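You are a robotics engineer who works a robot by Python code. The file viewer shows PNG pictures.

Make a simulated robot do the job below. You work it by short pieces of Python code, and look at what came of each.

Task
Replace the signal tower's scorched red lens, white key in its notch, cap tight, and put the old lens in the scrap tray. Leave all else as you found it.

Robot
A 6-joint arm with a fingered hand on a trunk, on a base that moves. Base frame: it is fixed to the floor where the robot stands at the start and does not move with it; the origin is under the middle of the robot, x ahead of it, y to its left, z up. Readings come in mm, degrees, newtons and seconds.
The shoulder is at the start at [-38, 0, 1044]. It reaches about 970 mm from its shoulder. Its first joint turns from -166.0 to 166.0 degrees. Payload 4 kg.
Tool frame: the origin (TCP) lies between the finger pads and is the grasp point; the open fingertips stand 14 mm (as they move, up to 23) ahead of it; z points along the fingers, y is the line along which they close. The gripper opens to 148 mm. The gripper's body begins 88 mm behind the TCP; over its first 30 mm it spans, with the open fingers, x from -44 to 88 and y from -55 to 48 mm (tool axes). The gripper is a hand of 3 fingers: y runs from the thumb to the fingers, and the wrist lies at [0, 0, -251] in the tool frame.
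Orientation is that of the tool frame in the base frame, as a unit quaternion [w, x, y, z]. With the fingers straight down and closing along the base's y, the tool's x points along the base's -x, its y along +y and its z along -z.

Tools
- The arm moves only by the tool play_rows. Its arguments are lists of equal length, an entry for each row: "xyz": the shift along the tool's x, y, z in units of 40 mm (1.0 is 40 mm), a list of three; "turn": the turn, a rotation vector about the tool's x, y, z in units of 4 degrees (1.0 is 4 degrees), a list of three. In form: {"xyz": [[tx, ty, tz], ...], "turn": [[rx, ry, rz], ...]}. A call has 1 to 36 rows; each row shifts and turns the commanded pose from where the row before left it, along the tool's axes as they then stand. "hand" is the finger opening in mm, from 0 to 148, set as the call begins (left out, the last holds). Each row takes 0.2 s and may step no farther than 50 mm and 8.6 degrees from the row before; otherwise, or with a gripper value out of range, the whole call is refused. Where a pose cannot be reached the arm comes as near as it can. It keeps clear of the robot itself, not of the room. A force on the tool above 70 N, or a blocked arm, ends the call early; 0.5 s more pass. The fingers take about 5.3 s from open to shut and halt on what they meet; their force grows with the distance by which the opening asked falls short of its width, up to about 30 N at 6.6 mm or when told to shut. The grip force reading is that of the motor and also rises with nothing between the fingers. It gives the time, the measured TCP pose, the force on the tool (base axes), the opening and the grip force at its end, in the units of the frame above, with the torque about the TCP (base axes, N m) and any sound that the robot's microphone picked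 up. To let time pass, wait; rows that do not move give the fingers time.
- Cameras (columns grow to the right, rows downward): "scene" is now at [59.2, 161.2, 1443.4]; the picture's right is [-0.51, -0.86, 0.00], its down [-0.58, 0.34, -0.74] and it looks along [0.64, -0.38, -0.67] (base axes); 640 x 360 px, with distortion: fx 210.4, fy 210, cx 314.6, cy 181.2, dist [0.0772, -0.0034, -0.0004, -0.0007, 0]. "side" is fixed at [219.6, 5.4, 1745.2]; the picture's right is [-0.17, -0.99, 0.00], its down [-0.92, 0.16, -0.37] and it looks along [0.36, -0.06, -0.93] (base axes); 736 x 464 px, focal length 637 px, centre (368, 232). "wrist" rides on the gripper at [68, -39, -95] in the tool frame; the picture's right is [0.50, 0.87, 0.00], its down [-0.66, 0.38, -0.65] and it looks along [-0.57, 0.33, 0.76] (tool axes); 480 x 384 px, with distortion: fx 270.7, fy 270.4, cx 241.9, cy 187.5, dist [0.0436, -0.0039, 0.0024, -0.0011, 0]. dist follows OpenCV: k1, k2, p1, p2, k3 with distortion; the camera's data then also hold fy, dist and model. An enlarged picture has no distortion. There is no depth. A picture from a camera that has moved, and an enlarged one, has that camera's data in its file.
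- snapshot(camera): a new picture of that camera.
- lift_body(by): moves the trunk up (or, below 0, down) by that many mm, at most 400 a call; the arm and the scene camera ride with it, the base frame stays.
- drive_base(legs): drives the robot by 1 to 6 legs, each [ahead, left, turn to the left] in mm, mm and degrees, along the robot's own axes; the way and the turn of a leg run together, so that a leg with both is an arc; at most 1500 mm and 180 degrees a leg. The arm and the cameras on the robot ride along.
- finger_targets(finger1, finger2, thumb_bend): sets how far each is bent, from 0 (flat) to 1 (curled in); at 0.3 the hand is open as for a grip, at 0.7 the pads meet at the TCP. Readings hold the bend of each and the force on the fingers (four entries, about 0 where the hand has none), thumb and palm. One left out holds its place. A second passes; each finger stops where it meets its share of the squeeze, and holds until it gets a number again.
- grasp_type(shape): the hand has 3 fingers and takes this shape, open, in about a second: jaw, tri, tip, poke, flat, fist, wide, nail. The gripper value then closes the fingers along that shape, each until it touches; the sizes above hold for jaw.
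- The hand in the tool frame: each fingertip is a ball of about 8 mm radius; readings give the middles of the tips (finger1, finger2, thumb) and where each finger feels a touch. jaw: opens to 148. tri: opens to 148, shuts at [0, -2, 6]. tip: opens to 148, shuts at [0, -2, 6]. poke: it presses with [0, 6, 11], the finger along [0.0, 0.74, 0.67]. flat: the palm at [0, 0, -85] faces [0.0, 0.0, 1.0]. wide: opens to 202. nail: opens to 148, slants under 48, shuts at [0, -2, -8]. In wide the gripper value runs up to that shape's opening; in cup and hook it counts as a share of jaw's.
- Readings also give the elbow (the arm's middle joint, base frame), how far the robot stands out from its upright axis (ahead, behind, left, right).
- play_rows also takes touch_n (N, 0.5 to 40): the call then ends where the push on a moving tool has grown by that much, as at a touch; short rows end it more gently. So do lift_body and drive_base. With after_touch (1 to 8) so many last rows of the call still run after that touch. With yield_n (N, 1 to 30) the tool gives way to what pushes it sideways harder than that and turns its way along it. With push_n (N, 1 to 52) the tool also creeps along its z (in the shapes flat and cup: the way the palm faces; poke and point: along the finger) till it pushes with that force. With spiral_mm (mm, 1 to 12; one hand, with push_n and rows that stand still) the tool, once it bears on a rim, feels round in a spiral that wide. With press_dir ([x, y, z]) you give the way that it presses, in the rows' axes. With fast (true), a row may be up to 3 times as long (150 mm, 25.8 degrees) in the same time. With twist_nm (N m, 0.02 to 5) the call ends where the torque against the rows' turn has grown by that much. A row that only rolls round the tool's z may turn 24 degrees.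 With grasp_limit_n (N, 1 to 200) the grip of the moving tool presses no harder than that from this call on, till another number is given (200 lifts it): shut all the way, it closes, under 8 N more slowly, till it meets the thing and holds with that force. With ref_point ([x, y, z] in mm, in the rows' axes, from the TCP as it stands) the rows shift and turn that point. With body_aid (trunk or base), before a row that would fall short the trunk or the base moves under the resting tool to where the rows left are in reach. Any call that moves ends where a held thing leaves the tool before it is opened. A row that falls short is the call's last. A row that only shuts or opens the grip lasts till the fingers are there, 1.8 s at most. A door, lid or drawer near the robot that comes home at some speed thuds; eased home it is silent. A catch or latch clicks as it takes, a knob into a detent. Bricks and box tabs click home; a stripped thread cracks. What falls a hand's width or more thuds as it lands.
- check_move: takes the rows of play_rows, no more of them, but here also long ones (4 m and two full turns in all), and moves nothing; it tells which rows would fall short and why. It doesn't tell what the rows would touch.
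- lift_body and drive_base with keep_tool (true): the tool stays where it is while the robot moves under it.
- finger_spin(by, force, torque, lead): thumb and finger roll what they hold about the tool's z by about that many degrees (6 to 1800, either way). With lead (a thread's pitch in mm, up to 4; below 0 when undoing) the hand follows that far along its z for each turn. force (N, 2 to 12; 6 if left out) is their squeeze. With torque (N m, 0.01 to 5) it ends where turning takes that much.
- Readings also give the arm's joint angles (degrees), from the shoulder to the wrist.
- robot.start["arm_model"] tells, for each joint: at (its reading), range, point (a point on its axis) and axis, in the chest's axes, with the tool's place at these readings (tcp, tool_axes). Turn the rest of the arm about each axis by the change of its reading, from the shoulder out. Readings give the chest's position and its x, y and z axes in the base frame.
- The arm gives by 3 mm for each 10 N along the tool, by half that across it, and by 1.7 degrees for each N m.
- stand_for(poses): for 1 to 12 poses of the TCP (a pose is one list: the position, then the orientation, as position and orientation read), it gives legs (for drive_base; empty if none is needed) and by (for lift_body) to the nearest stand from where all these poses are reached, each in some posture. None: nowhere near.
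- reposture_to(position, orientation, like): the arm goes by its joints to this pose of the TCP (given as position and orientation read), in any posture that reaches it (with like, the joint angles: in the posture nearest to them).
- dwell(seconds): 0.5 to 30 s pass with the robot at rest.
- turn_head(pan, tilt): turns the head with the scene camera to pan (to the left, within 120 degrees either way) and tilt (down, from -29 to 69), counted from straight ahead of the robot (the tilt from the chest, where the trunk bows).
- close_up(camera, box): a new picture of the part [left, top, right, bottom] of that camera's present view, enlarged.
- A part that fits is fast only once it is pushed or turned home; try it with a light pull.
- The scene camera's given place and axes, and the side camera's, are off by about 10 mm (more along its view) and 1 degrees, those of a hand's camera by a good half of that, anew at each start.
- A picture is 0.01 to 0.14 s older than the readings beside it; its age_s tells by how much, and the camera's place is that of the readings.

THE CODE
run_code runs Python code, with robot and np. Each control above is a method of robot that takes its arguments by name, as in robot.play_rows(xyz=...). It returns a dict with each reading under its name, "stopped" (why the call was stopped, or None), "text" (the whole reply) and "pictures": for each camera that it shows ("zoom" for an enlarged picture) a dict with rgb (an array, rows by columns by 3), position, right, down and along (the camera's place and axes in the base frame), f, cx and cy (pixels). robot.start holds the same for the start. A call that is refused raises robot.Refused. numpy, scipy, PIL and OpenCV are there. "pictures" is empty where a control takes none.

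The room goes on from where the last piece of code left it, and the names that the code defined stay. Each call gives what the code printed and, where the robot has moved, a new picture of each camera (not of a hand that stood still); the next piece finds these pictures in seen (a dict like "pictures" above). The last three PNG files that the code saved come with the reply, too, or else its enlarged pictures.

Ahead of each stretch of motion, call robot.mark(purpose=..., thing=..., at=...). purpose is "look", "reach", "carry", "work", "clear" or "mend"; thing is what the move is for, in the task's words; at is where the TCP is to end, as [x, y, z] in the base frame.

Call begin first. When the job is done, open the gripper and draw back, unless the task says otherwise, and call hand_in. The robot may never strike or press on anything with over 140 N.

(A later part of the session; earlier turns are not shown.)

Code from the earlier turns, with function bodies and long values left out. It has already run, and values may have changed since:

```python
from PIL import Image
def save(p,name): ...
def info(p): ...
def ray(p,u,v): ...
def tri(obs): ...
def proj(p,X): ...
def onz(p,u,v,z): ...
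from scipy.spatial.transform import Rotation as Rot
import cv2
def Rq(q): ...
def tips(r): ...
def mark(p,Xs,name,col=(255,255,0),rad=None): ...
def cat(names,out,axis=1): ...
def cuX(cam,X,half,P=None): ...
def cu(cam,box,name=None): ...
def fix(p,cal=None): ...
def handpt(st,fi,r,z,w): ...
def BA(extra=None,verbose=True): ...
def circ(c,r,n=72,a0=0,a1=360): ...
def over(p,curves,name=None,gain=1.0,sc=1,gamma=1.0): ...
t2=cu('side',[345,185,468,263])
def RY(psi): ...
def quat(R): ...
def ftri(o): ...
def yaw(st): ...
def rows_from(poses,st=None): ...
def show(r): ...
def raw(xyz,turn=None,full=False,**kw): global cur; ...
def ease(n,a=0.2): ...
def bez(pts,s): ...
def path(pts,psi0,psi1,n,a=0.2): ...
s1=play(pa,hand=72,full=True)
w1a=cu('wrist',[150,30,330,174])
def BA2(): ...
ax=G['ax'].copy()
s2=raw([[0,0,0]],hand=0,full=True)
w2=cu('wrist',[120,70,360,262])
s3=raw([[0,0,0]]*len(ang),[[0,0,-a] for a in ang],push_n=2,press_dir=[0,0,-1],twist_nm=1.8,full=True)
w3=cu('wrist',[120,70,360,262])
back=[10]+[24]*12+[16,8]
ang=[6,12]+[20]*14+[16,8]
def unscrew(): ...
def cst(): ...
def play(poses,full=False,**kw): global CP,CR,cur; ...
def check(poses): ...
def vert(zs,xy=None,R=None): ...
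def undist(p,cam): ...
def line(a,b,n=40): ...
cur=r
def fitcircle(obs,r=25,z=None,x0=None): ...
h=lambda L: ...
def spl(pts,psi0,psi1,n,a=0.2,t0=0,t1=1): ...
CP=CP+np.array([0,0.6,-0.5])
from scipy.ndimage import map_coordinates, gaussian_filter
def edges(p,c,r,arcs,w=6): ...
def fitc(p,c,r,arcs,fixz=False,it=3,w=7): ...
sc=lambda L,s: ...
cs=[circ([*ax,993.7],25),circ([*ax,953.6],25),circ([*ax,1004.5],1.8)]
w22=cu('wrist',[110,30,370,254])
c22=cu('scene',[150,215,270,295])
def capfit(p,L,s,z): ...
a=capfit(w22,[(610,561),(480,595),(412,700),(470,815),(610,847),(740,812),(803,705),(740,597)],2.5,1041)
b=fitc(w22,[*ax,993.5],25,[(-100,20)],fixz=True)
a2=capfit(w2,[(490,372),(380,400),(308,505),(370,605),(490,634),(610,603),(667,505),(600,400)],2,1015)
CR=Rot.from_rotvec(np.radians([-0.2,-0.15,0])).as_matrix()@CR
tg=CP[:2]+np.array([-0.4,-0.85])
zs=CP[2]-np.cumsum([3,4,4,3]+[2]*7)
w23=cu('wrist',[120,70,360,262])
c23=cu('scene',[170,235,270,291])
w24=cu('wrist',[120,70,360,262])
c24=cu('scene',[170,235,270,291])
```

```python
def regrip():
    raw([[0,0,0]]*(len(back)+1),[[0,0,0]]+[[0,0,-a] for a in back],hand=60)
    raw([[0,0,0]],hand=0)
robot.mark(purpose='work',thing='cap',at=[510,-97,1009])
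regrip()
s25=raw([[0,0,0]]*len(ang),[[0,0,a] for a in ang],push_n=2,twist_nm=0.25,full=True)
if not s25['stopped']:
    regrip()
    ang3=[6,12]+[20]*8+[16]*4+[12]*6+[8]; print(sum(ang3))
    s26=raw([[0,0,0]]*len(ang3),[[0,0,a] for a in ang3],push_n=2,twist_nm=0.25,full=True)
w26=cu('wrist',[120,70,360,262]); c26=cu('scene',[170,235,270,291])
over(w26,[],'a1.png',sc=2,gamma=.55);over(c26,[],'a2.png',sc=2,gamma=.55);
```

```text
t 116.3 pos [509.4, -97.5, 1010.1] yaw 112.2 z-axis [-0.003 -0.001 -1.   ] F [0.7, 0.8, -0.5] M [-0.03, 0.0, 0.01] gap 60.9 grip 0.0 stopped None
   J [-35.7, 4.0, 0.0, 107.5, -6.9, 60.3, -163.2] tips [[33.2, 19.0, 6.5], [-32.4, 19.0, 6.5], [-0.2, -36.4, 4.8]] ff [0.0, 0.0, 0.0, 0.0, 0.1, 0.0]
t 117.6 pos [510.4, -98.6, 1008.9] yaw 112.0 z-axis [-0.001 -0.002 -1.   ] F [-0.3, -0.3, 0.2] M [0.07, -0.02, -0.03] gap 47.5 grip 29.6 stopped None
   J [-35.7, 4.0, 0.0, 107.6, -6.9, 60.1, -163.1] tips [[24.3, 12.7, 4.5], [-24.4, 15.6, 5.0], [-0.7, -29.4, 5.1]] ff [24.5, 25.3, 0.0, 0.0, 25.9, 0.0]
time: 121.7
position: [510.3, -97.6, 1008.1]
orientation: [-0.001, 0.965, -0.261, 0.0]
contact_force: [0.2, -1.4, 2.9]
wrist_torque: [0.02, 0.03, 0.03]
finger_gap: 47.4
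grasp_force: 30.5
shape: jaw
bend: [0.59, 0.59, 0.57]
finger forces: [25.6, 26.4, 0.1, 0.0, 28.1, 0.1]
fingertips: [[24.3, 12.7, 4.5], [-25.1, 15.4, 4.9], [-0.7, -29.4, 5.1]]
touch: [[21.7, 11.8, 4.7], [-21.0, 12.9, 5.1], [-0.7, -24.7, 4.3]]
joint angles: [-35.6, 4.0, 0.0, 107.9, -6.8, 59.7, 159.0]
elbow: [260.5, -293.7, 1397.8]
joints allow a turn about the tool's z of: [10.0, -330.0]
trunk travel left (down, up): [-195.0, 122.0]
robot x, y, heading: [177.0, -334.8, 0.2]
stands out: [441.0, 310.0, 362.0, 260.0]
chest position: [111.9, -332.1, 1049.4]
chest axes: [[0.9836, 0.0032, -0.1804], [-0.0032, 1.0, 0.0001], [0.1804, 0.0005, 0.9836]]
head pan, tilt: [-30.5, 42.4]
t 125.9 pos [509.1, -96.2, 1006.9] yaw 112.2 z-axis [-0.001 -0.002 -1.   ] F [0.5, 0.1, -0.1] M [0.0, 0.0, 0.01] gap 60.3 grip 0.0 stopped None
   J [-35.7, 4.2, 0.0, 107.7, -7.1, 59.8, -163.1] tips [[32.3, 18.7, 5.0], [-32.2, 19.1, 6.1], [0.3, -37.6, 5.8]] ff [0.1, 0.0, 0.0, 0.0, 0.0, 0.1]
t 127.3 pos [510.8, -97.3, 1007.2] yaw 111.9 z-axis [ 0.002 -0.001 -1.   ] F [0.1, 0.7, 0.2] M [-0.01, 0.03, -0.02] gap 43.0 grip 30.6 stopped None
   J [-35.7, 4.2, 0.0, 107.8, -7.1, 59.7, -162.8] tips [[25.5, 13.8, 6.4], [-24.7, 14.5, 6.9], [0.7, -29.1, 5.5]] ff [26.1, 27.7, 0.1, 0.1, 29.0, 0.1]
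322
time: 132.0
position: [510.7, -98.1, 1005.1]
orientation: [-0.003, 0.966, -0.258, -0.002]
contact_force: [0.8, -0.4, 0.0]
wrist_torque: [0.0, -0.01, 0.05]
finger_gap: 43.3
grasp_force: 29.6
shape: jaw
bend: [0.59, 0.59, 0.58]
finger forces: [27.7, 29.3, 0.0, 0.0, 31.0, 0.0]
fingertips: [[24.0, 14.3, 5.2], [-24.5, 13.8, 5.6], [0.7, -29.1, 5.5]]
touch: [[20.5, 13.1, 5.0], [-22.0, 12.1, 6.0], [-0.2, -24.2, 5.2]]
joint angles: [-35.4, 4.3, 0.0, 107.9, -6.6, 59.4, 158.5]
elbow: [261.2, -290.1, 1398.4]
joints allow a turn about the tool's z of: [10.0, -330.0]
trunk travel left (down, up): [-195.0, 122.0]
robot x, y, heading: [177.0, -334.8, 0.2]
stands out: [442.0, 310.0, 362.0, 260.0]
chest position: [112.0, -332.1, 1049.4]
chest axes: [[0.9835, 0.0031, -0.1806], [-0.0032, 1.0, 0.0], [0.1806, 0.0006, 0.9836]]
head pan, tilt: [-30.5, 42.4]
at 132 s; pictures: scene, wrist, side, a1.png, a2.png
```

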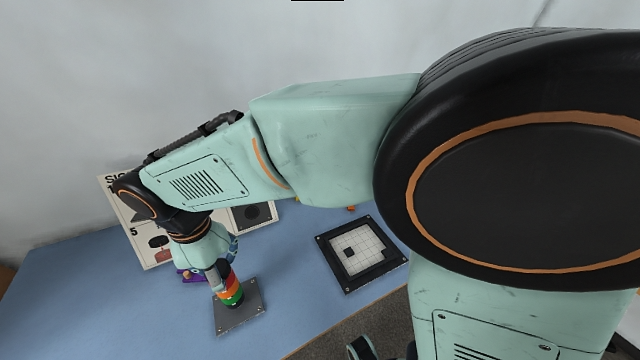

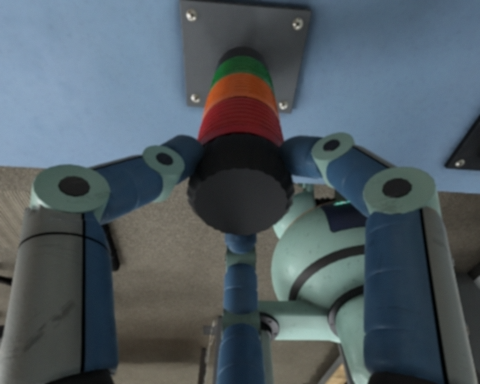

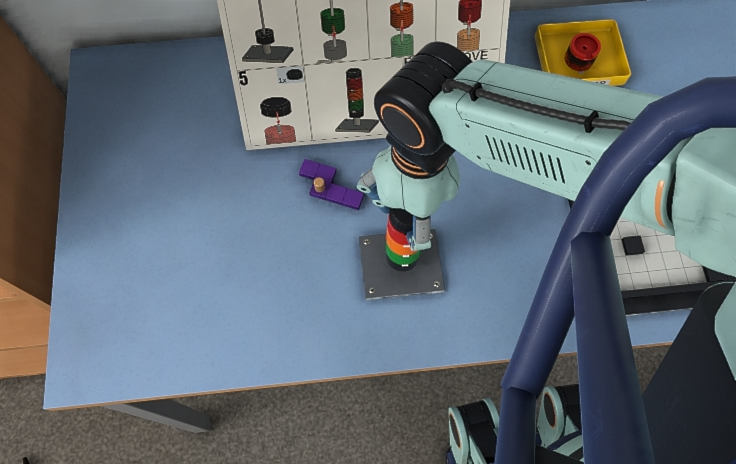

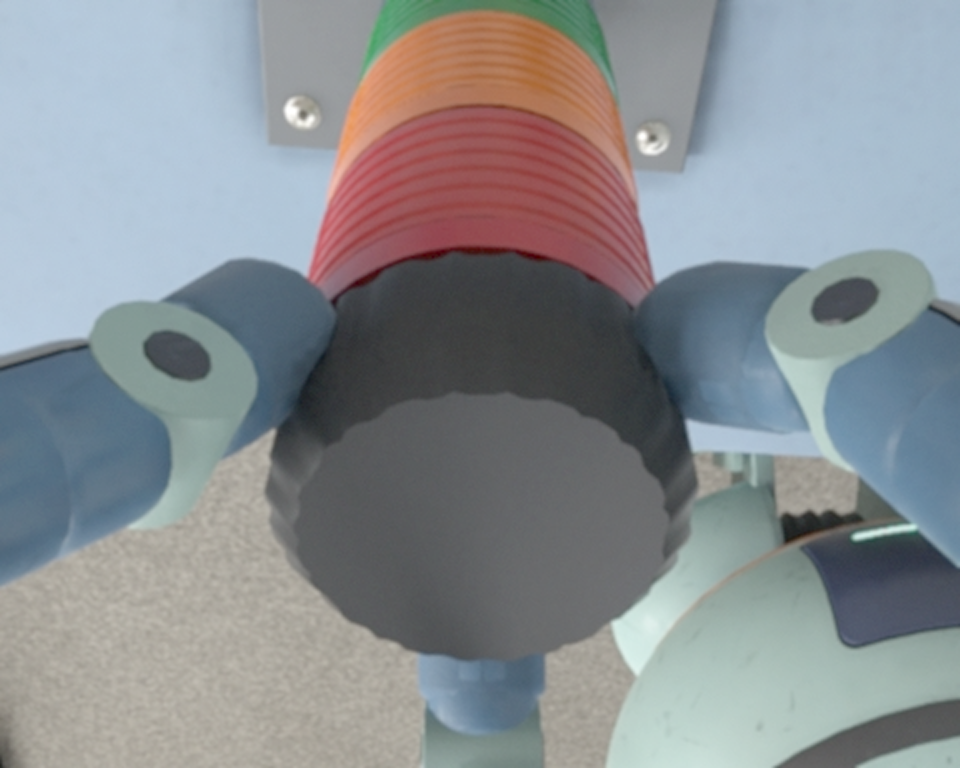

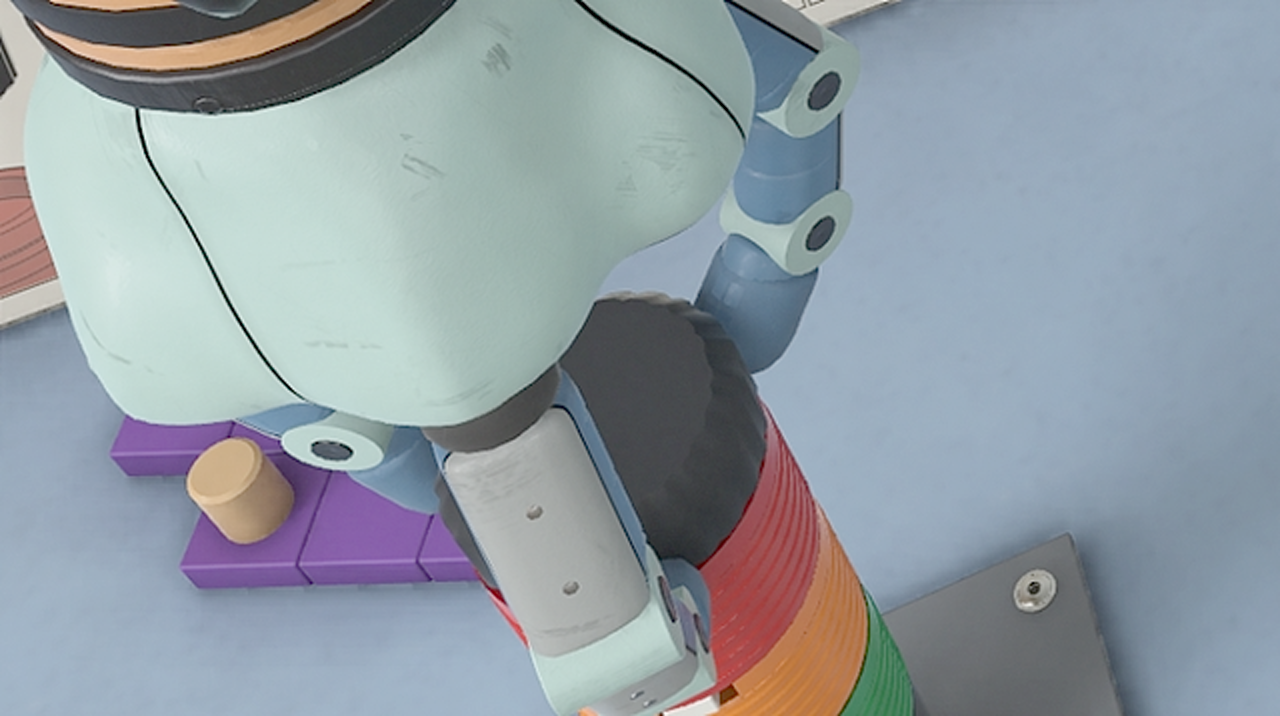

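```python
robot.mark(purpose='work',thing='cap',at=[510,-97,1008])
bk=[8]+[24]*10+[16,8]
raw([[0,0,0],[0,0,-2.8]]+[[0,0,0]]*(len(bk)-1),[[0,0,0]]+[[0,0,-a] for a in bk],hand=60)
s27a=raw([[0,0,0]],hand=0)
w27a=cu('wrist',[120,70,360,262])
a4=[6]+[8]*6+[5]*6+[4]*23; print(sum(a4))
s27=raw([[0,0,a/360] for a in a4],[[0,0,a] for a in a4],twist_nm=0.25,full=True)
w27=cu('wrist',[120,70,360,262]); c27=cu('scene',[170,235,270,291])
Image.fromarray(np.concatenate([over(w27a,[],sc=1.6,gamma=.5),over(w27,[],sc=1.6,gamma=.5)],1)).save('a1.png');over(c27,[],'a2.png',sc=2,gamma=.55);
```

```text
t 135.8 pos [508.4, -96.3, 1007.6] yaw 62.5 z-axis [-0.     0.004 -1.   ] F [-0.6, 1.0, -0.3] M [-0.01, 0.03, 0.01] gap 60.3 grip 0.0 stopped None
   J [-35.7, 4.0, 0.0, 107.9, -6.9, 59.7, -113.6] tips [[33.7, 18.6, 5.7], [-32.9, 19.0, 6.3], [-0.1, -37.8, 5.5]] ff [0.0, 0.1, 0.0, 0.0, 0.0, 0.1]
t 137.3 pos [510.3, -96.8, 1006.8] yaw 62.3 z-axis [ 0.001  0.003 -1.   ] F [1.4, 0.3, -0.2] M [0.02, 0.01, -0.04] gap 44.3 grip 30.3 stopped None
   J [-35.6, 4.0, 0.0, 107.9, -6.8, 59.5, -113.3] tips [[25.5, 13.5, 4.6], [-24.6, 14.4, 5.0], [0.0, -29.5, 4.6]] ff [25.8, 27.0, 0.1, 0.0, 27.6, 0.1]
176
time: 146.8
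position: [510.4, -96.9, 1006.3]
orientation: [0.001, 0.835, 0.55, 0.001]
contact_force: [0.7, 2.2, 0.0]
wrist_torque: [-0.01, -0.02, 0.21]
finger_gap: 45.1
grasp_force: 29.8
shape: jaw
bend: [0.59, 0.59, 0.58]
finger forces: [28.8, 26.6, 0.0, 0.0, 28.8, 0.0]
fingertips: [[25.5, 13.5, 4.6], [-23.3, 14.7, 4.8], [0.0, -29.5, 4.6]]
touch: [[21.6, 11.1, 5.0], [-20.6, 12.6, 4.5], [-0.3, -23.8, 5.1]]
joint angles: [-35.7, 4.1, 0.0, 107.9, -7.1, 59.6, 62.4]
elbow: [260.2, -293.2, 1400.0]
joints allow a turn about the tool's z of: [110.0, -230.0]
trunk travel left (down, up): [-195.0, 122.0]
robot x, y, heading: [177.0, -334.8, 0.2]
stands out: [393.0, 309.0, 362.0, 260.0]
chest position: [112.2, -331.6, 1049.4]
chest axes: [[0.9835, 0.0031, -0.1808], [-0.0032, 1.0, -0.0004], [0.1808, 0.001, 0.9835]]
head pan, tilt: [-30.5, 42.4]
at 147 s; pictures: scene, wrist, side, a1.png, a2.png
```

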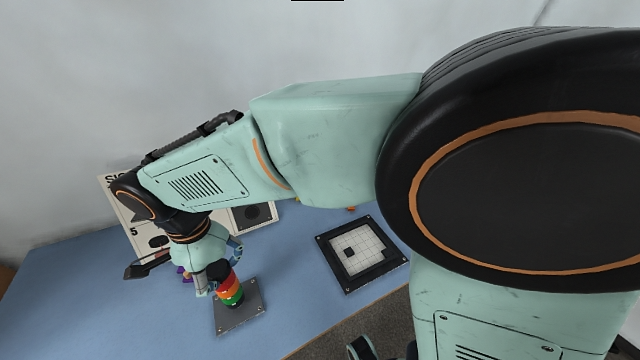

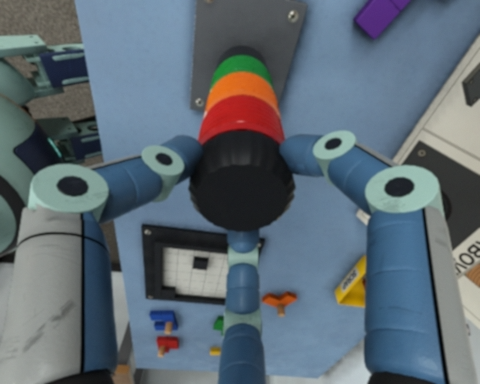

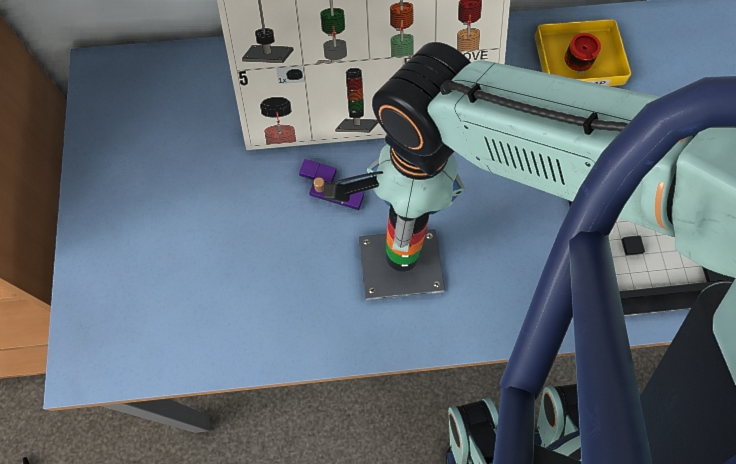

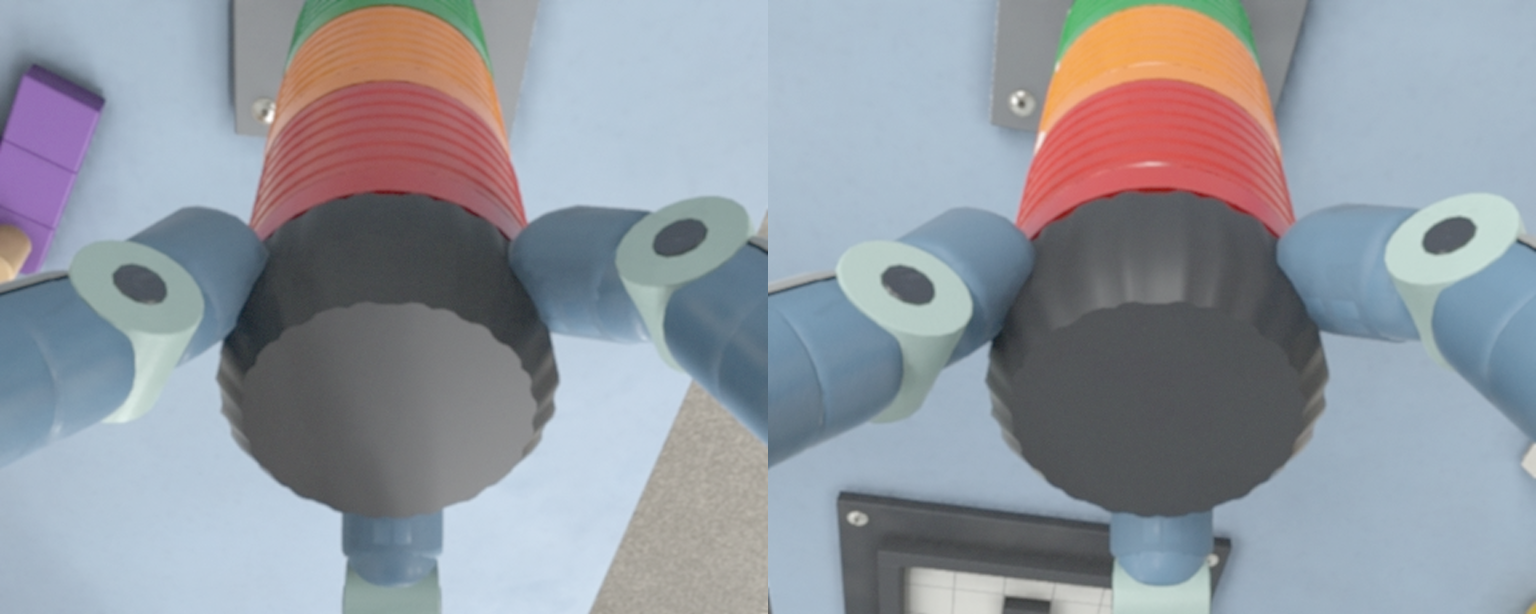

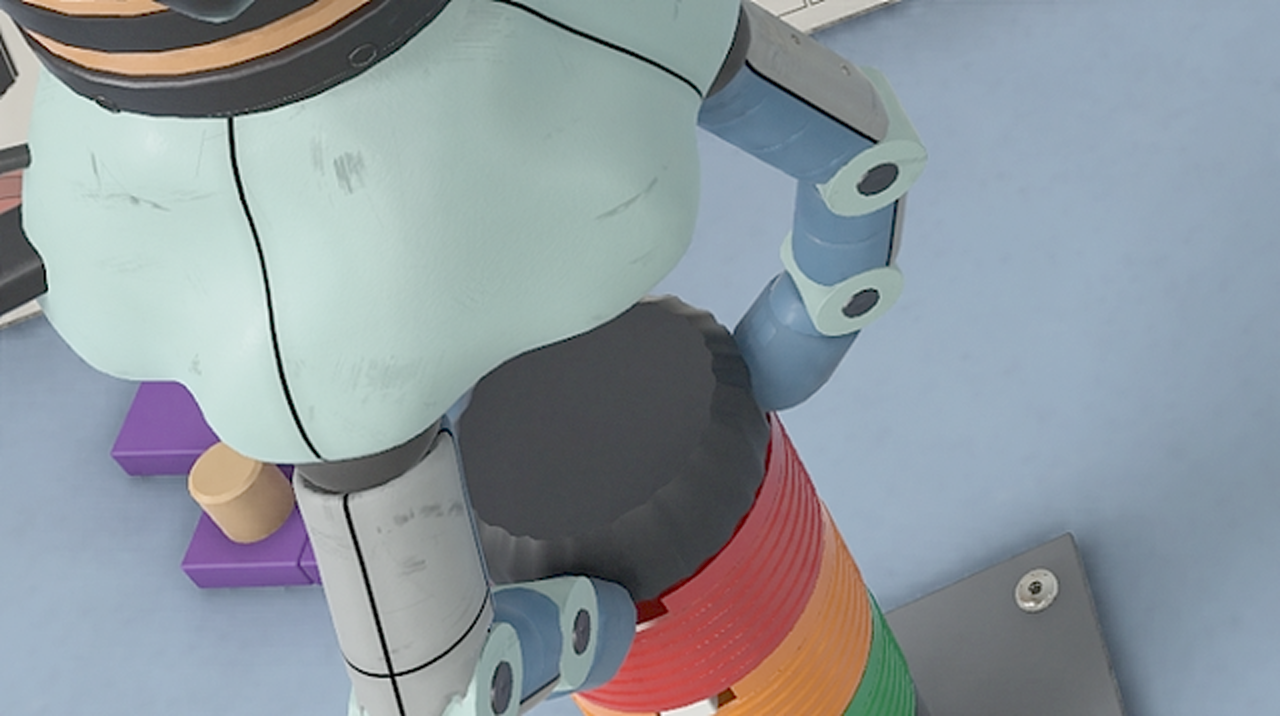

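```python
a5=[3]*15
s28=raw([[0,0,a/360] for a in a5],[[0,0,a] for a in a5],twist_nm=0.3,full=True); print(yaw(s27),yaw(s28))
w28=cu('wrist',[120,70,360,262])
Image.fromarray(np.concatenate([over(w27,[],sc=1.6,gamma=.5),over(w28,[],sc=1.6,gamma=.5)],1)).save('a1.png')
```

```text
time: 151.2
position: [510.1, -97.1, 1005.4]
orientation: [0.002, 0.963, 0.269, 0.0]
contact_force: [0.2, -0.1, 0.3]
wrist_torque: [-0.02, 0.01, 0.39]
finger_gap: 45.2
grasp_force: 29.5
shape: jaw
bend: [0.59, 0.59, 0.58]
finger forces: [26.5, 28.4, 0.0, 0.0, 29.2, 0.0]
fingertips: [[25.1, 14.4, 5.3], [-25.6, 15.3, 4.1], [0.0, -29.5, 4.6]]
touch: [[20.6, 12.6, 5.0], [-21.0, 12.4, 4.3], [0.2, -23.7, 4.8]]
joint angles: [-35.8, 4.3, 0.0, 107.7, -7.3, 59.8, 98.1]
elbow: [262.3, -292.4, 1400.0]
joints allow a turn about the tool's z of: [70.0, -270.0]
trunk travel left (down, up): [-195.0, 122.0]
robot x, y, heading: [177.0, -334.8, 0.2]
stands out: [400.0, 310.0, 362.0, 260.0]
chest position: [112.1, -332.0, 1049.4]
chest axes: [[0.9835, 0.0031, -0.1806], [-0.0032, 1.0, -0.0001], [0.1806, 0.0006, 0.9836]]
head pan, tilt: [-30.5, 42.4]
stopped in row 13: the torque grew by the amount asked; the commanded pose is now the measured one
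-113.25554997341459 -148.7862578590661
at 151 s; pictures: scene, wrist, side, a1.png
```

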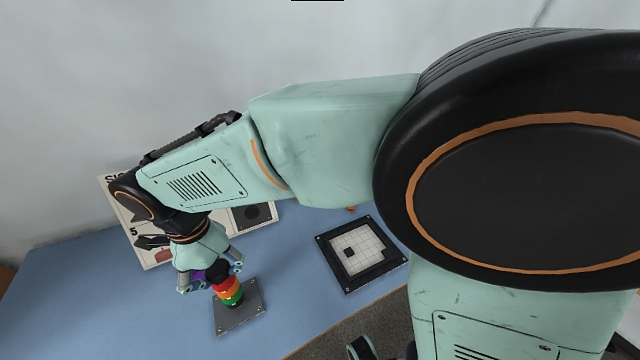

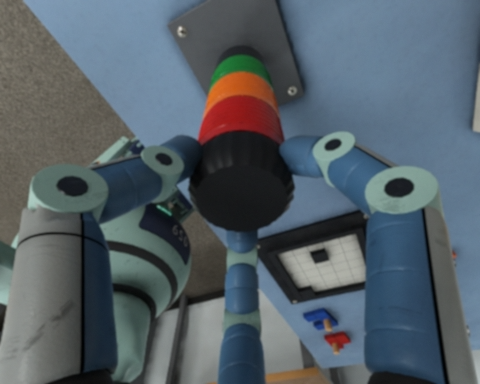

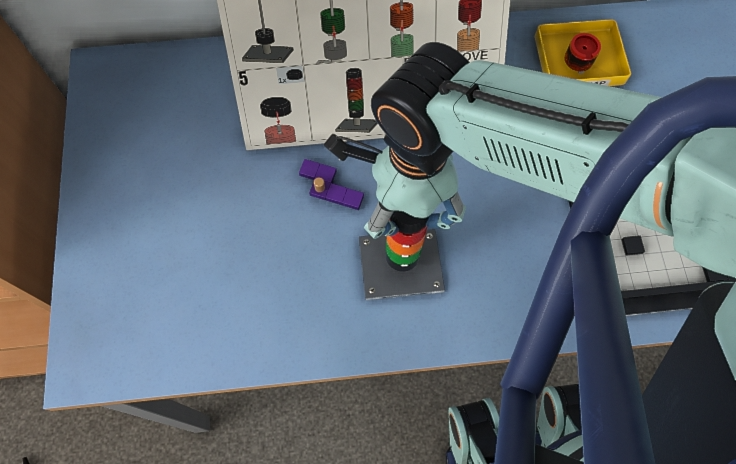

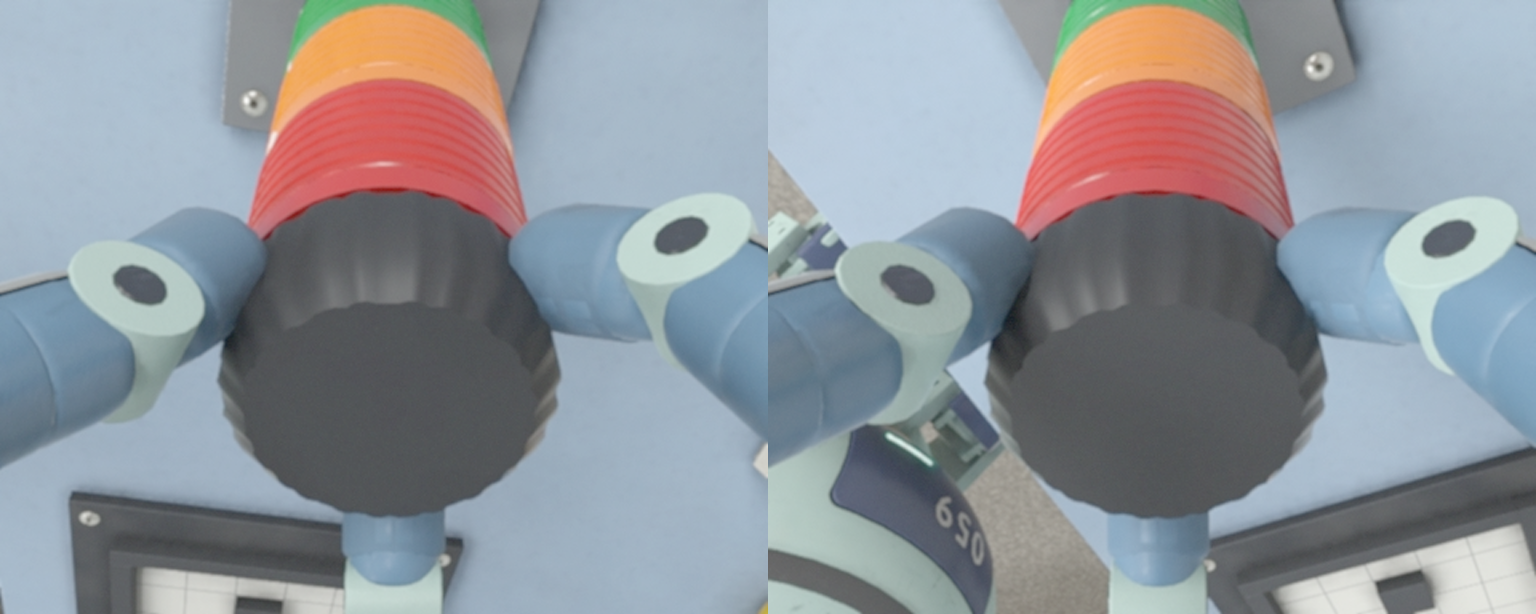

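```python
a5=[2]*14
s29=raw([[0,0,a/360] for a in a5],[[0,0,a] for a in a5],twist_nm=0.32,full=True); print(yaw(s28),yaw(s29))
w29=cu('wrist',[120,70,360,262])
Image.fromarray(np.concatenate([over(w28,[],sc=1.6,gamma=.5),over(w29,[],sc=1.6,gamma=.5)],1)).save('a1.png')
```

```text
time: 154.2
position: [510.2, -96.8, 1005.3]
orientation: [0.002, 0.988, 0.154, -0.003]
contact_force: [1.0, 1.4, 0.2]
wrist_torque: [-0.06, 0.03, 0.44]
finger_gap: 45.2
grasp_force: 30.2
shape: jaw
bend: [0.59, 0.59, 0.58]
finger forces: [25.9, 29.2, 0.0, 0.0, 28.4, 0.0]
fingertips: [[24.3, 14.6, 4.3], [-25.5, 15.1, 5.9], [0.2, -27.9, 4.0]]
touch: [[19.9, 13.2, 5.1], [-21.6, 12.6, 6.4], [0.0, -24.1, 5.0]]
joint angles: [-35.9, 4.4, 0.0, 107.6, -7.3, 60.0, 111.5]
elbow: [262.3, -292.4, 1400.0]
joints allow a turn about the tool's z of: [60.0, -280.0]
trunk travel left (down, up): [-195.0, 122.0]
robot x, y, heading: [177.0, -334.8, 0.2]
stands out: [411.0, 310.0, 362.0, 260.0]
chest position: [112.2, -332.0, 1049.4]
chest axes: [[0.9835, 0.0031, -0.1807], [-0.0032, 1.0, -0.0001], [0.1807, 0.0006, 0.9835]]
head pan, tilt: [-30.5, 42.4]
stopped in row 9: the torque grew by the amount asked; the commanded pose is now the measured one
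-148.7862578590661 -162.2817091902832
at 154 s; pictures: scene, wrist, side, a1.png
```

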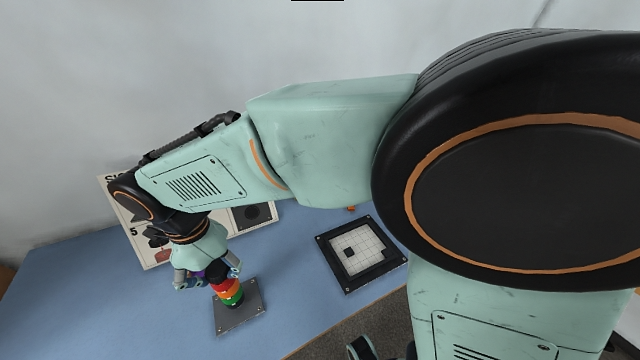

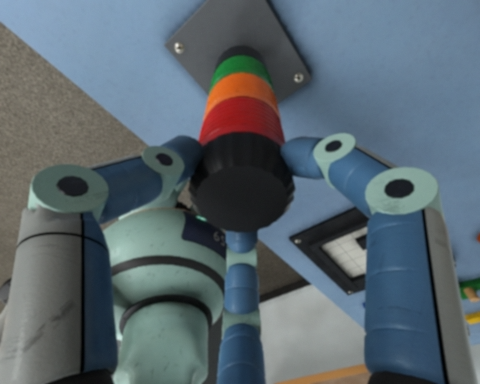

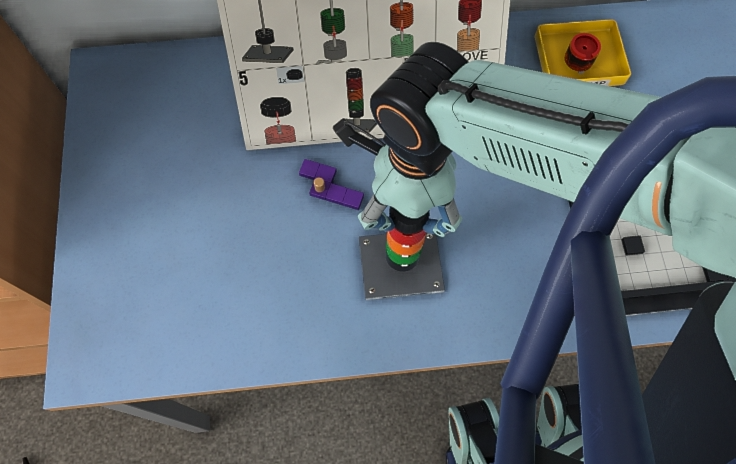

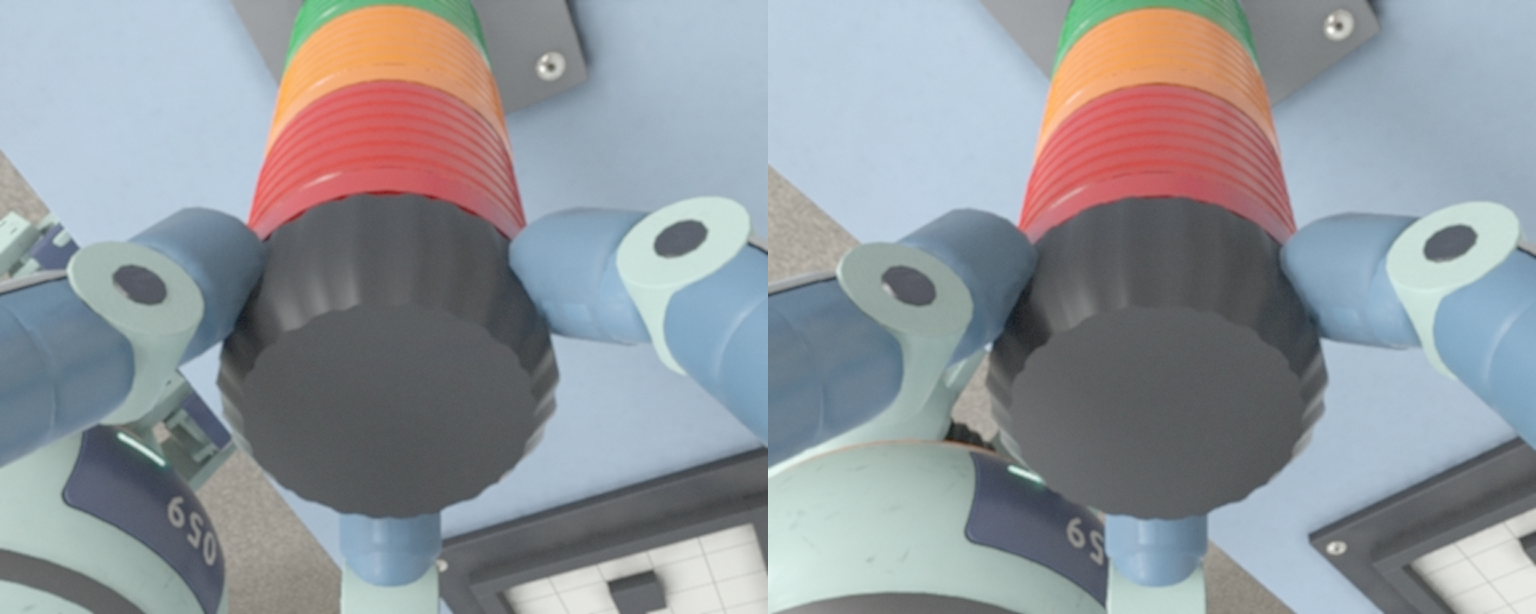

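```python
import matplotlib; 
def flutes(p,z=1015.5):
    c,_,_=fitc(p,[*ax,z],20.7,[(0,360)],w=9,it=4)
    q=fix(p); im=gaussian_filter(np.sqrt(p['rgb']/255.).mean(2),0.8); A=np.arange(0,360,1.); rs=np.arange(19.7,21.7,.02); out=[]
    for a in np.radians(A):
        uv=proj(q,c+np.outer(rs,[np.cos(a),np.sin(a),0])); v=map_coordinates(im,[uv[:,1],uv[:,0]],order=3); g=abs(np.gradient(v)); out.append(rs[g.argmax()])
    return c,np.array(out)
from scipy.ndimage import gaussian_filter1d
FL={}
for nm,p,st in [('w1a',w1a,s1),('w2',w2,s2),('w3',w3,s3),('w27a',w27a,s27a),('w27',w27,s27),('w28',w28,s28),('w29',w29,s29)]:
    c,r=flutes(p); r=np.clip(r-gaussian_filter1d(r,8,mode='wrap'),-.4,.4); F=np.fft.rfft(r); k=np.argsort(-abs(F))[:4]; FL[nm]=r
    print(nm,c,'yaw %.1f'%yaw(st),[(int(i),round(abs(F[i])/180,2),round((-np.degrees(np.angle(F[i]))/i)%(360/i),1),round((-np.degrees(np.angle(F[i]))/i-yaw(st))%(360/i),1)) for i in k])
```

```text
Traceback (most recent call last):
  File "code49", line 2, in <module>
    import matplotlib;
    ^^^^^^^^^^^^^^^^^
ModuleNotFoundError: No module named 'matplotlib'
at 154 s; pictures: none, as the robot has not moved
```

```python
def flutes(p,z=1015.5):
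    c,_,_=fitc(p,[*ax,z],20.7,[(0,360)],w=12,it=5)
    q=fix(p); im=gaussian_filter(np.sqrt(p['rgb']/255.).mean(2),0.8); A=np.arange(0,360,1.); rs=np.arange(19.7,21.7,.02); out=[]
    for a in np.radians(A):
        uv=proj(q,c+np.outer(rs,[np.cos(a),np.sin(a),0])); v=map_coordinates(im,[uv[:,1],uv[:,0]],order=3); g=abs(np.gradient(v)); out.append(rs[g.argmax()])
    return c,np.array(out)
from scipy.ndimage import gaussian_filter1d
FL={}
for nm,p,st in [('w1a',w1a,s1),('w2',w2,s2),('w3',w3,s3),('w27a',w27a,s27a),('w27',w27,s27),('w28',w28,s28),('w29',w29,s29)]:
    c,r=flutes(p); r=np.clip(r-gaussian_filter1d(r,8,mode='wrap'),-.4,.4); F=np.fft.rfft(r); k=np.argsort(-abs(F))[:3]; FL[nm]=r
    print(nm,c,'yaw %.1f'%yaw(st),['k%d amp %.2f abs %.1f rel %.1f'%(i,abs(F[i])/180,(-np.degrees(np.angle(F[i]))/i)%(360/i),(-np.degrees(np.angle(F[i]))/i-yaw(st))%(360/i)) for i in k])
```

```text
w1a [ 511.36  -98.05 1017.49] yaw 101.8 ['k24 amp 0.12 abs 7.8 rel 11.0', 'k25 amp 0.11 abs 5.9 rel 4.9', 'k20 amp 0.09 abs 0.5 rel 6.7']
w2 [ 510.99  -97.39 1016.4 ] yaw 96.2 ['k24 amp 0.12 abs 7.5 rel 1.4', 'k25 amp 0.07 abs 6.8 rel 11.4', 'k12 amp 0.07 abs 25.5 rel 19.4']
w3 [ 510.32  -97.93 1017.5 ] yaw 58.3 ['k24 amp 0.14 abs 13.5 rel 0.2', 'k12 amp 0.09 abs 17.0 rel 18.7', 'k27 amp 0.07 abs 9.2 rel 4.2']
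w27a [ 511.34  -98.47 1017.06] yaw 62.3 ['k24 amp 0.12 abs 9.6 rel 7.3', 'k27 amp 0.08 abs 4.2 rel 8.6', 'k25 amp 0.08 abs 3.6 rel 13.3']
w27 [ 509.39  -94.42 1016.42] yaw -113.3 ['k24 amp 0.15 abs 0.0 rel 8.3', 'k31 amp 0.09 abs 4.8 rel 1.9', 'k27 amp 0.09 abs 4.7 rel 11.3']
w28 [ 510.03  -95.02 1015.47] yaw -148.8 ['k24 amp 0.15 abs 9.6 rel 8.4', 'k27 amp 0.10 abs 9.1 rel 11.2', 'k25 amp 0.08 abs 11.9 rel 2.3']
w29 [ 510.04  -95.86 1017.36] yaw -162.3 ['k24 amp 0.14 abs 10.7 rel 8.0', 'k25 amp 0.12 abs 11.6 rel 1.1', 'k27 amp 0.10 abs 9.0 rel 11.3']
at 154 s; pictures: none, as the robot has not moved
```

```python
N=[cu('side',[345,185,468,263]) for i in range(4)]
d29=dict(N[0]); d29['rgb']=np.mean([n['rgb'] for n in N],0)
def crop(p,b,s=4,g=.55):
    im=((p['rgb'][b[1]:b[3],b[0]:b[2]]/255.)**g*255).astype(np.uint8); return cv2.resize(im,None,fx=s,fy=s,interpolation=cv2.INTER_CUBIC)
Image.fromarray(np.concatenate([crop(t2,[250,190,520,320]),crop(d29,[250,190,520,320])],0)).save('a1.png')
```

```text
at 154 s; pictures: a1.png
```

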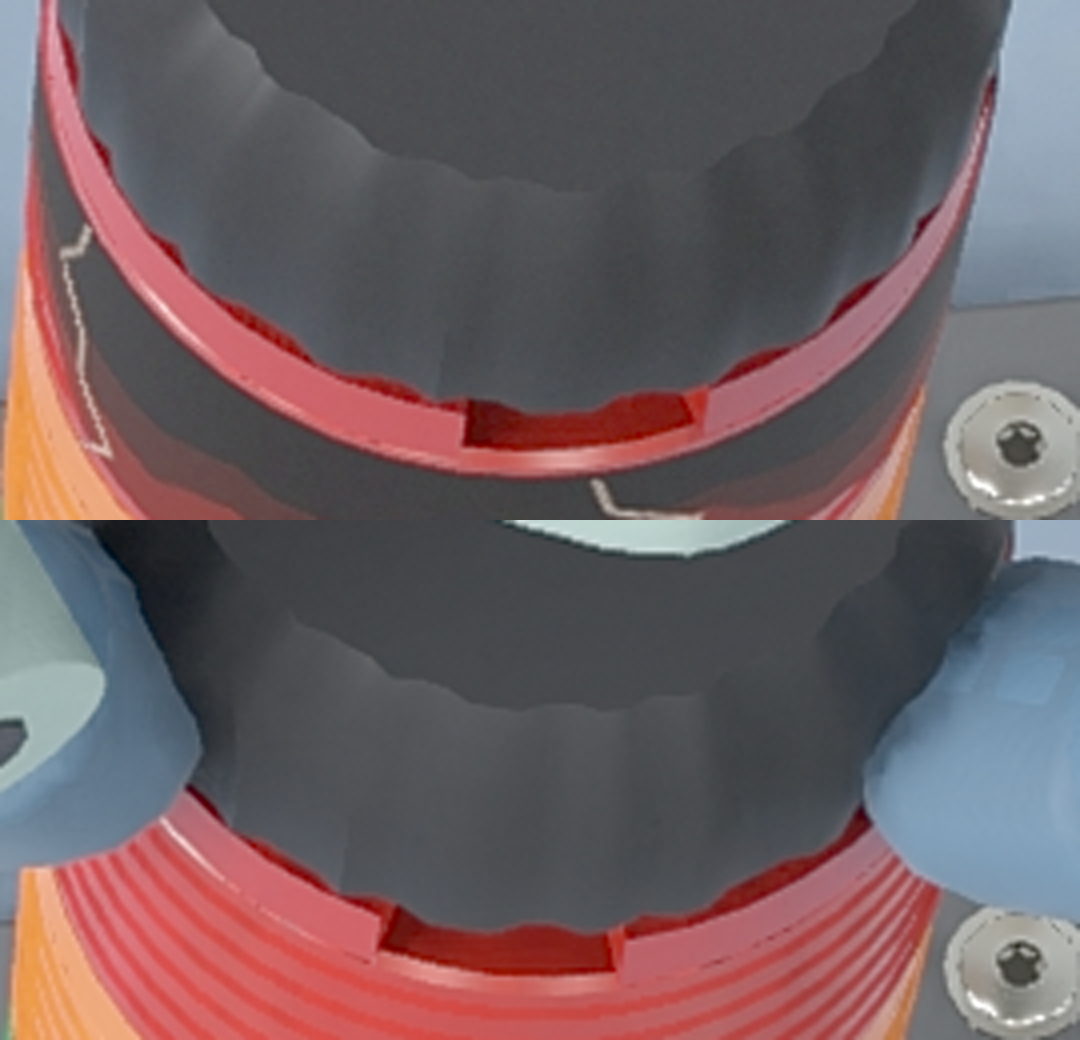

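```python
over(d29,[],'a1.png',sc=2,gamma=.7)
def prof(p,z,r0,A,ch,w=1.3):
    q=fix(p); rgb=p['rgb'].astype(float); im=gaussian_filter(ch(rgb),0.7); rs=np.arange(r0-w,r0+w,.01); out=[]
    for a in np.radians(A):
        uv=proj(q,np.array([*ax,z])+np.outer(rs,[np.cos(a),np.sin(a),0])); v=map_coordinates(im,[uv[:,1],uv[:,0]],order=3); g=np.gradient(v); out.append((rs[g.argmin()],-g.min()))
    return np.array(out)
A=np.arange(120,225,.5)
g=lambda x:x[...,1]+x[...,2]
p0=prof(t2,993.7,24.6,A,g); p1=prof(d29,993.7,24.6,A,g)
best=[]
for sh in np.arange(8,16.1,.5):
    k=int(sh*2); a=p0[k:];b=p1[:-k]; m=(a[:,1]>1.5)&(b[:,1]>1.2)&(A[:-k]>140)&(A[:-k]<208)
    d=(b[:,0]-a[:,0])[m]; best.append((round(np.median(abs(d-np.median(d))),3),sh,round(np.median(d),3),m.sum()))
print(sorted(best)[:4])
o,dv=ray(fix(t2),385,292); print('radial mm per mm of height',np.hypot(dv[0],dv[1])/-dv[2])
```

```text
numpy/_core/fromnumeric.py:3860: RuntimeWarning: Mean of empty slice.
  return _methods._mean(a, axis=axis, dtype=dtype,
numpy/_core/_methods.py:144: RuntimeWarning: invalid value encountered in scalar divide
  ret = ret.dtype.type(ret / rcount)
[(np.float64(0.0), np.float64(8.5), np.float64(0.58), np.int64(1)), (np.float64(nan), np.float64(9.0), np.float64(nan), np.int64(0)), (np.float64(0.0), np.float64(9.5), np.float64(-0.3), np.int64(1)), (np.float64(0.01), np.float64(8.0), np.float64(0.61), np.int64(2))]
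radial mm per mm of height 0.3937492556736966
at 154 s; pictures: a1.png
```

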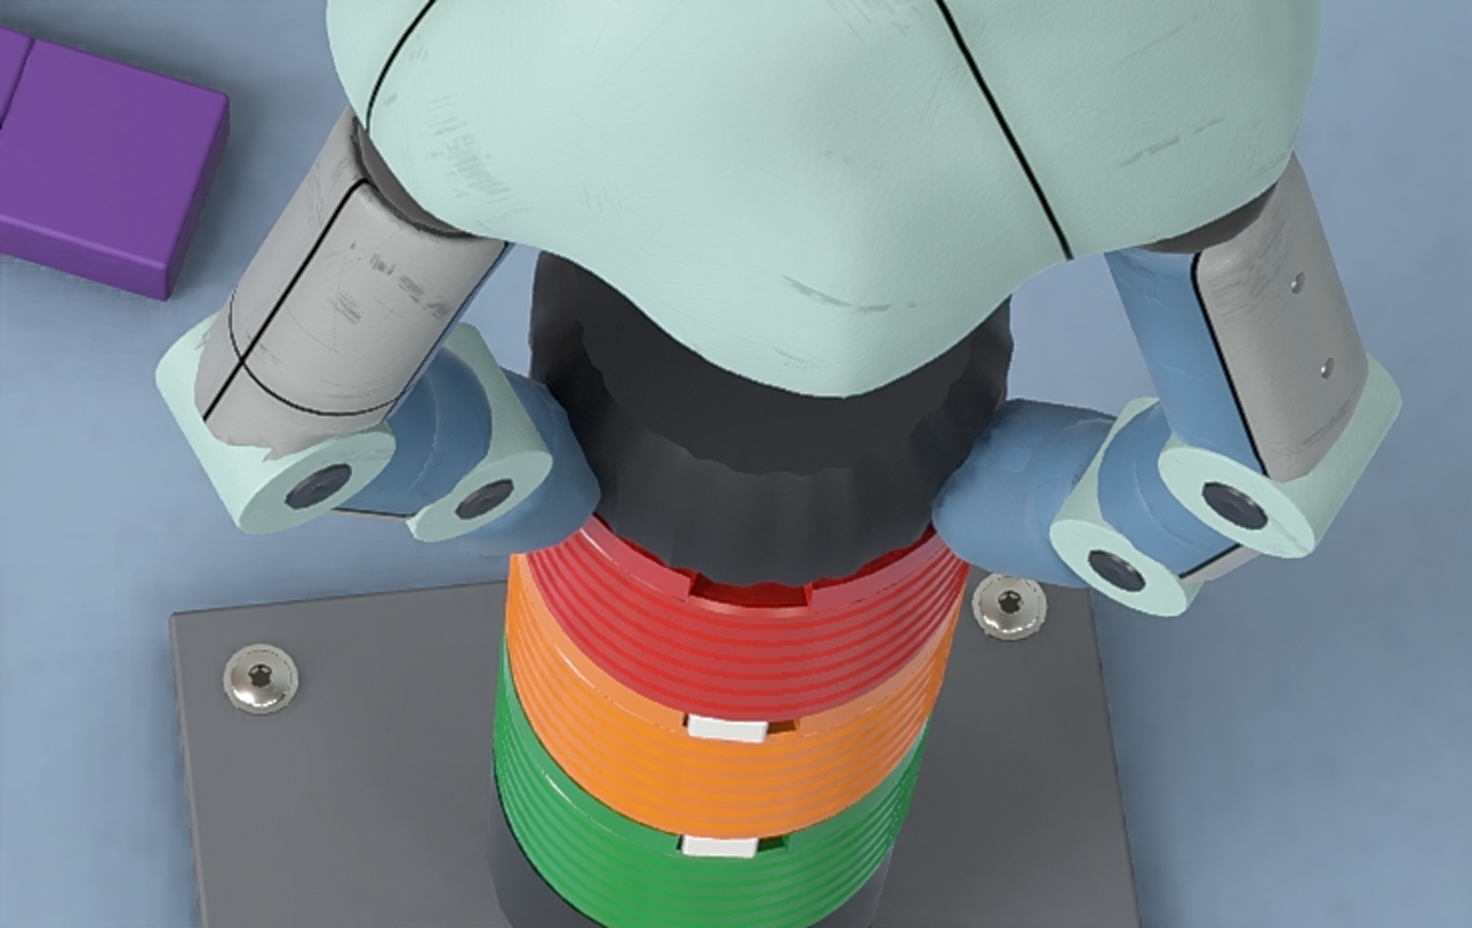

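```python
print(np.percentile(p0[:,1],[25,50,75]),np.percentile(p1[:,1],[25,50,75]))
def cmp(p0,p1,lo=140,hi=208):
    best=[]
    for sh in np.arange(8,16.1,.5):
        k=int(sh*2); a=p0[k:];b=p1[:-k]; m=(a[:,1]>np.percentile(a[:,1],40))&(b[:,1]>np.percentile(b[:,1],40))&(A[:-k]>lo)&(A[:-k]<hi)
        d=(b[:,0]-a[:,0])[m]; best.append([np.median(abs(d-np.median(d))),sh,np.median(d),m.sum()])
    print(np.array(sorted(best)[:3]))
cmp(p0,p1)
rr=lambda x:-(x[...,0]-x[...,1])
cmp(prof(t2,993.7,24.6,A,rr),prof(d29,993.7,24.6,A,rr))
def prof2(p,z,r0,A):
    a=prof(p,z,r0,A,lambda x:x.sum(2),.9); b=prof(p,z,r0,A,lambda x:-x.sum(2),.9); return np.where((a[:,1]>b[:,1])[:,None],a,b)
cmp(prof2(t2,1015.1,20.7,A),prof2(d29,1015.1,20.7,A),120,215)
```

```text
[0.896 1.068 1.316] [0.993 1.152 1.299]
[[ 0.04  12.5    0.02  45.   ]
 [ 0.045 12.     0.06  40.   ]
 [ 0.05  13.    -0.02  44.   ]]
[[ 0.04 12.5   0.08 61.  ]
 [ 0.05 12.    0.07 62.  ]
 [ 0.06 13.    0.07 58.  ]]
[[ 0.04  12.5    0.04  47.   ]
 [ 0.05  12.     0.04  49.   ]
 [ 0.07  11.5    0.045 52.   ]]
at 154 s; pictures: none, as the robot has not moved
```

```python
CP=np.array(cur['position'],float); CR=RY(-162.3)
robot.mark(purpose='clear',thing='cap',at=[480,-260,1115])
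pa=vert([CP[2],CP[2]+5,CP[2]+16,CP[2]+33])+path([[*CP[:2],CP[2]+33],[*CP[:2],1105],[480,-260,1115]],-162.3,-162.3,8,0.15)
check(pa)
s30=play(pa,hand=76,full=True)
d30=cu('side',[330,175,490,310]); c30=cu('scene',[160,245,300,345]); c31=cu('scene',[270,160,350,210])
over(d30,[],'a1.png',sc=1.6,gamma=.8);over(c30,[],'a2.png',sc=2,gamma=.8);over(c31,[],'a3.png',sc=1.5,gamma=.9);
N=[cu('side',[345,185,468,263]) for i in range(4)]
d31=dict(N[0]); d31['rgb']=np.mean([n['rgb'] for n in N],0)
cmp(p0,prof(d31,993.7,24.6,A,g),120,215); cmp(prof2(t2,1015.1,20.7,A),prof2(d31,1015.1,20.7,A),120,215)
```

```text
every row is in reach
fingertips at the last pose, as now bent (base frame): [[504.0, -266.0, 1111.0], [457.0, -281.0, 1110.0], [468.0, -232.0, 1111.0]]
time: 157.9
position: [476.9, -259.2, 1115.8]
orientation: [0.001, 0.989, 0.147, -0.001]
contact_force: [-0.4, -0.2, 0.5]
wrist_torque: [0.02, 0.0, 0.04]
finger_gap: 76.5
grasp_force: 0.1
shape: jaw
bend: [0.49, 0.5, 0.49]
finger forces: [0.0, 0.0, 0.0, 0.1, 0.0, 0.0]
fingertips: [[40.6, 23.2, 6.2], [-39.5, 23.1, 7.0], [0.9, -45.5, 5.5]]
joint angles: [-14.8, -15.9, 0.0, 111.1, -2.9, 74.8, 88.5]
elbow: [144.8, -346.8, 1421.2]
joints allow a turn about the tool's z of: [80.0, -260.0]
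trunk travel left (down, up): [-195.0, 122.0]
robot x, y, heading: [177.0, -334.8, 0.2]
stands out: [378.0, 310.0, 362.0, 260.0]
chest position: [112.1, -332.0, 1049.4]
chest axes: [[0.9835, 0.0032, -0.1806], [-0.0032, 1.0, 0.0], [0.1806, 0.0006, 0.9836]]
head pan, tilt: [-30.5, 42.4]
   meas-cmd [-3.1  0.8  0.8] [-0.13  0.1  -0.79]
[[ 0.03 12.    0.   67.  ]
 [ 0.04 11.5   0.02 65.  ]
 [ 0.06 11.    0.02 64.  ]]
[[ 0.02 12.    0.   63.  ]
 [ 0.04 11.5   0.01 65.  ]
 [ 0.05 12.5  -0.02 63.  ]]
at 158 s; pictures: scene, wrist, side, a1.png, a2.png, a3.png
```

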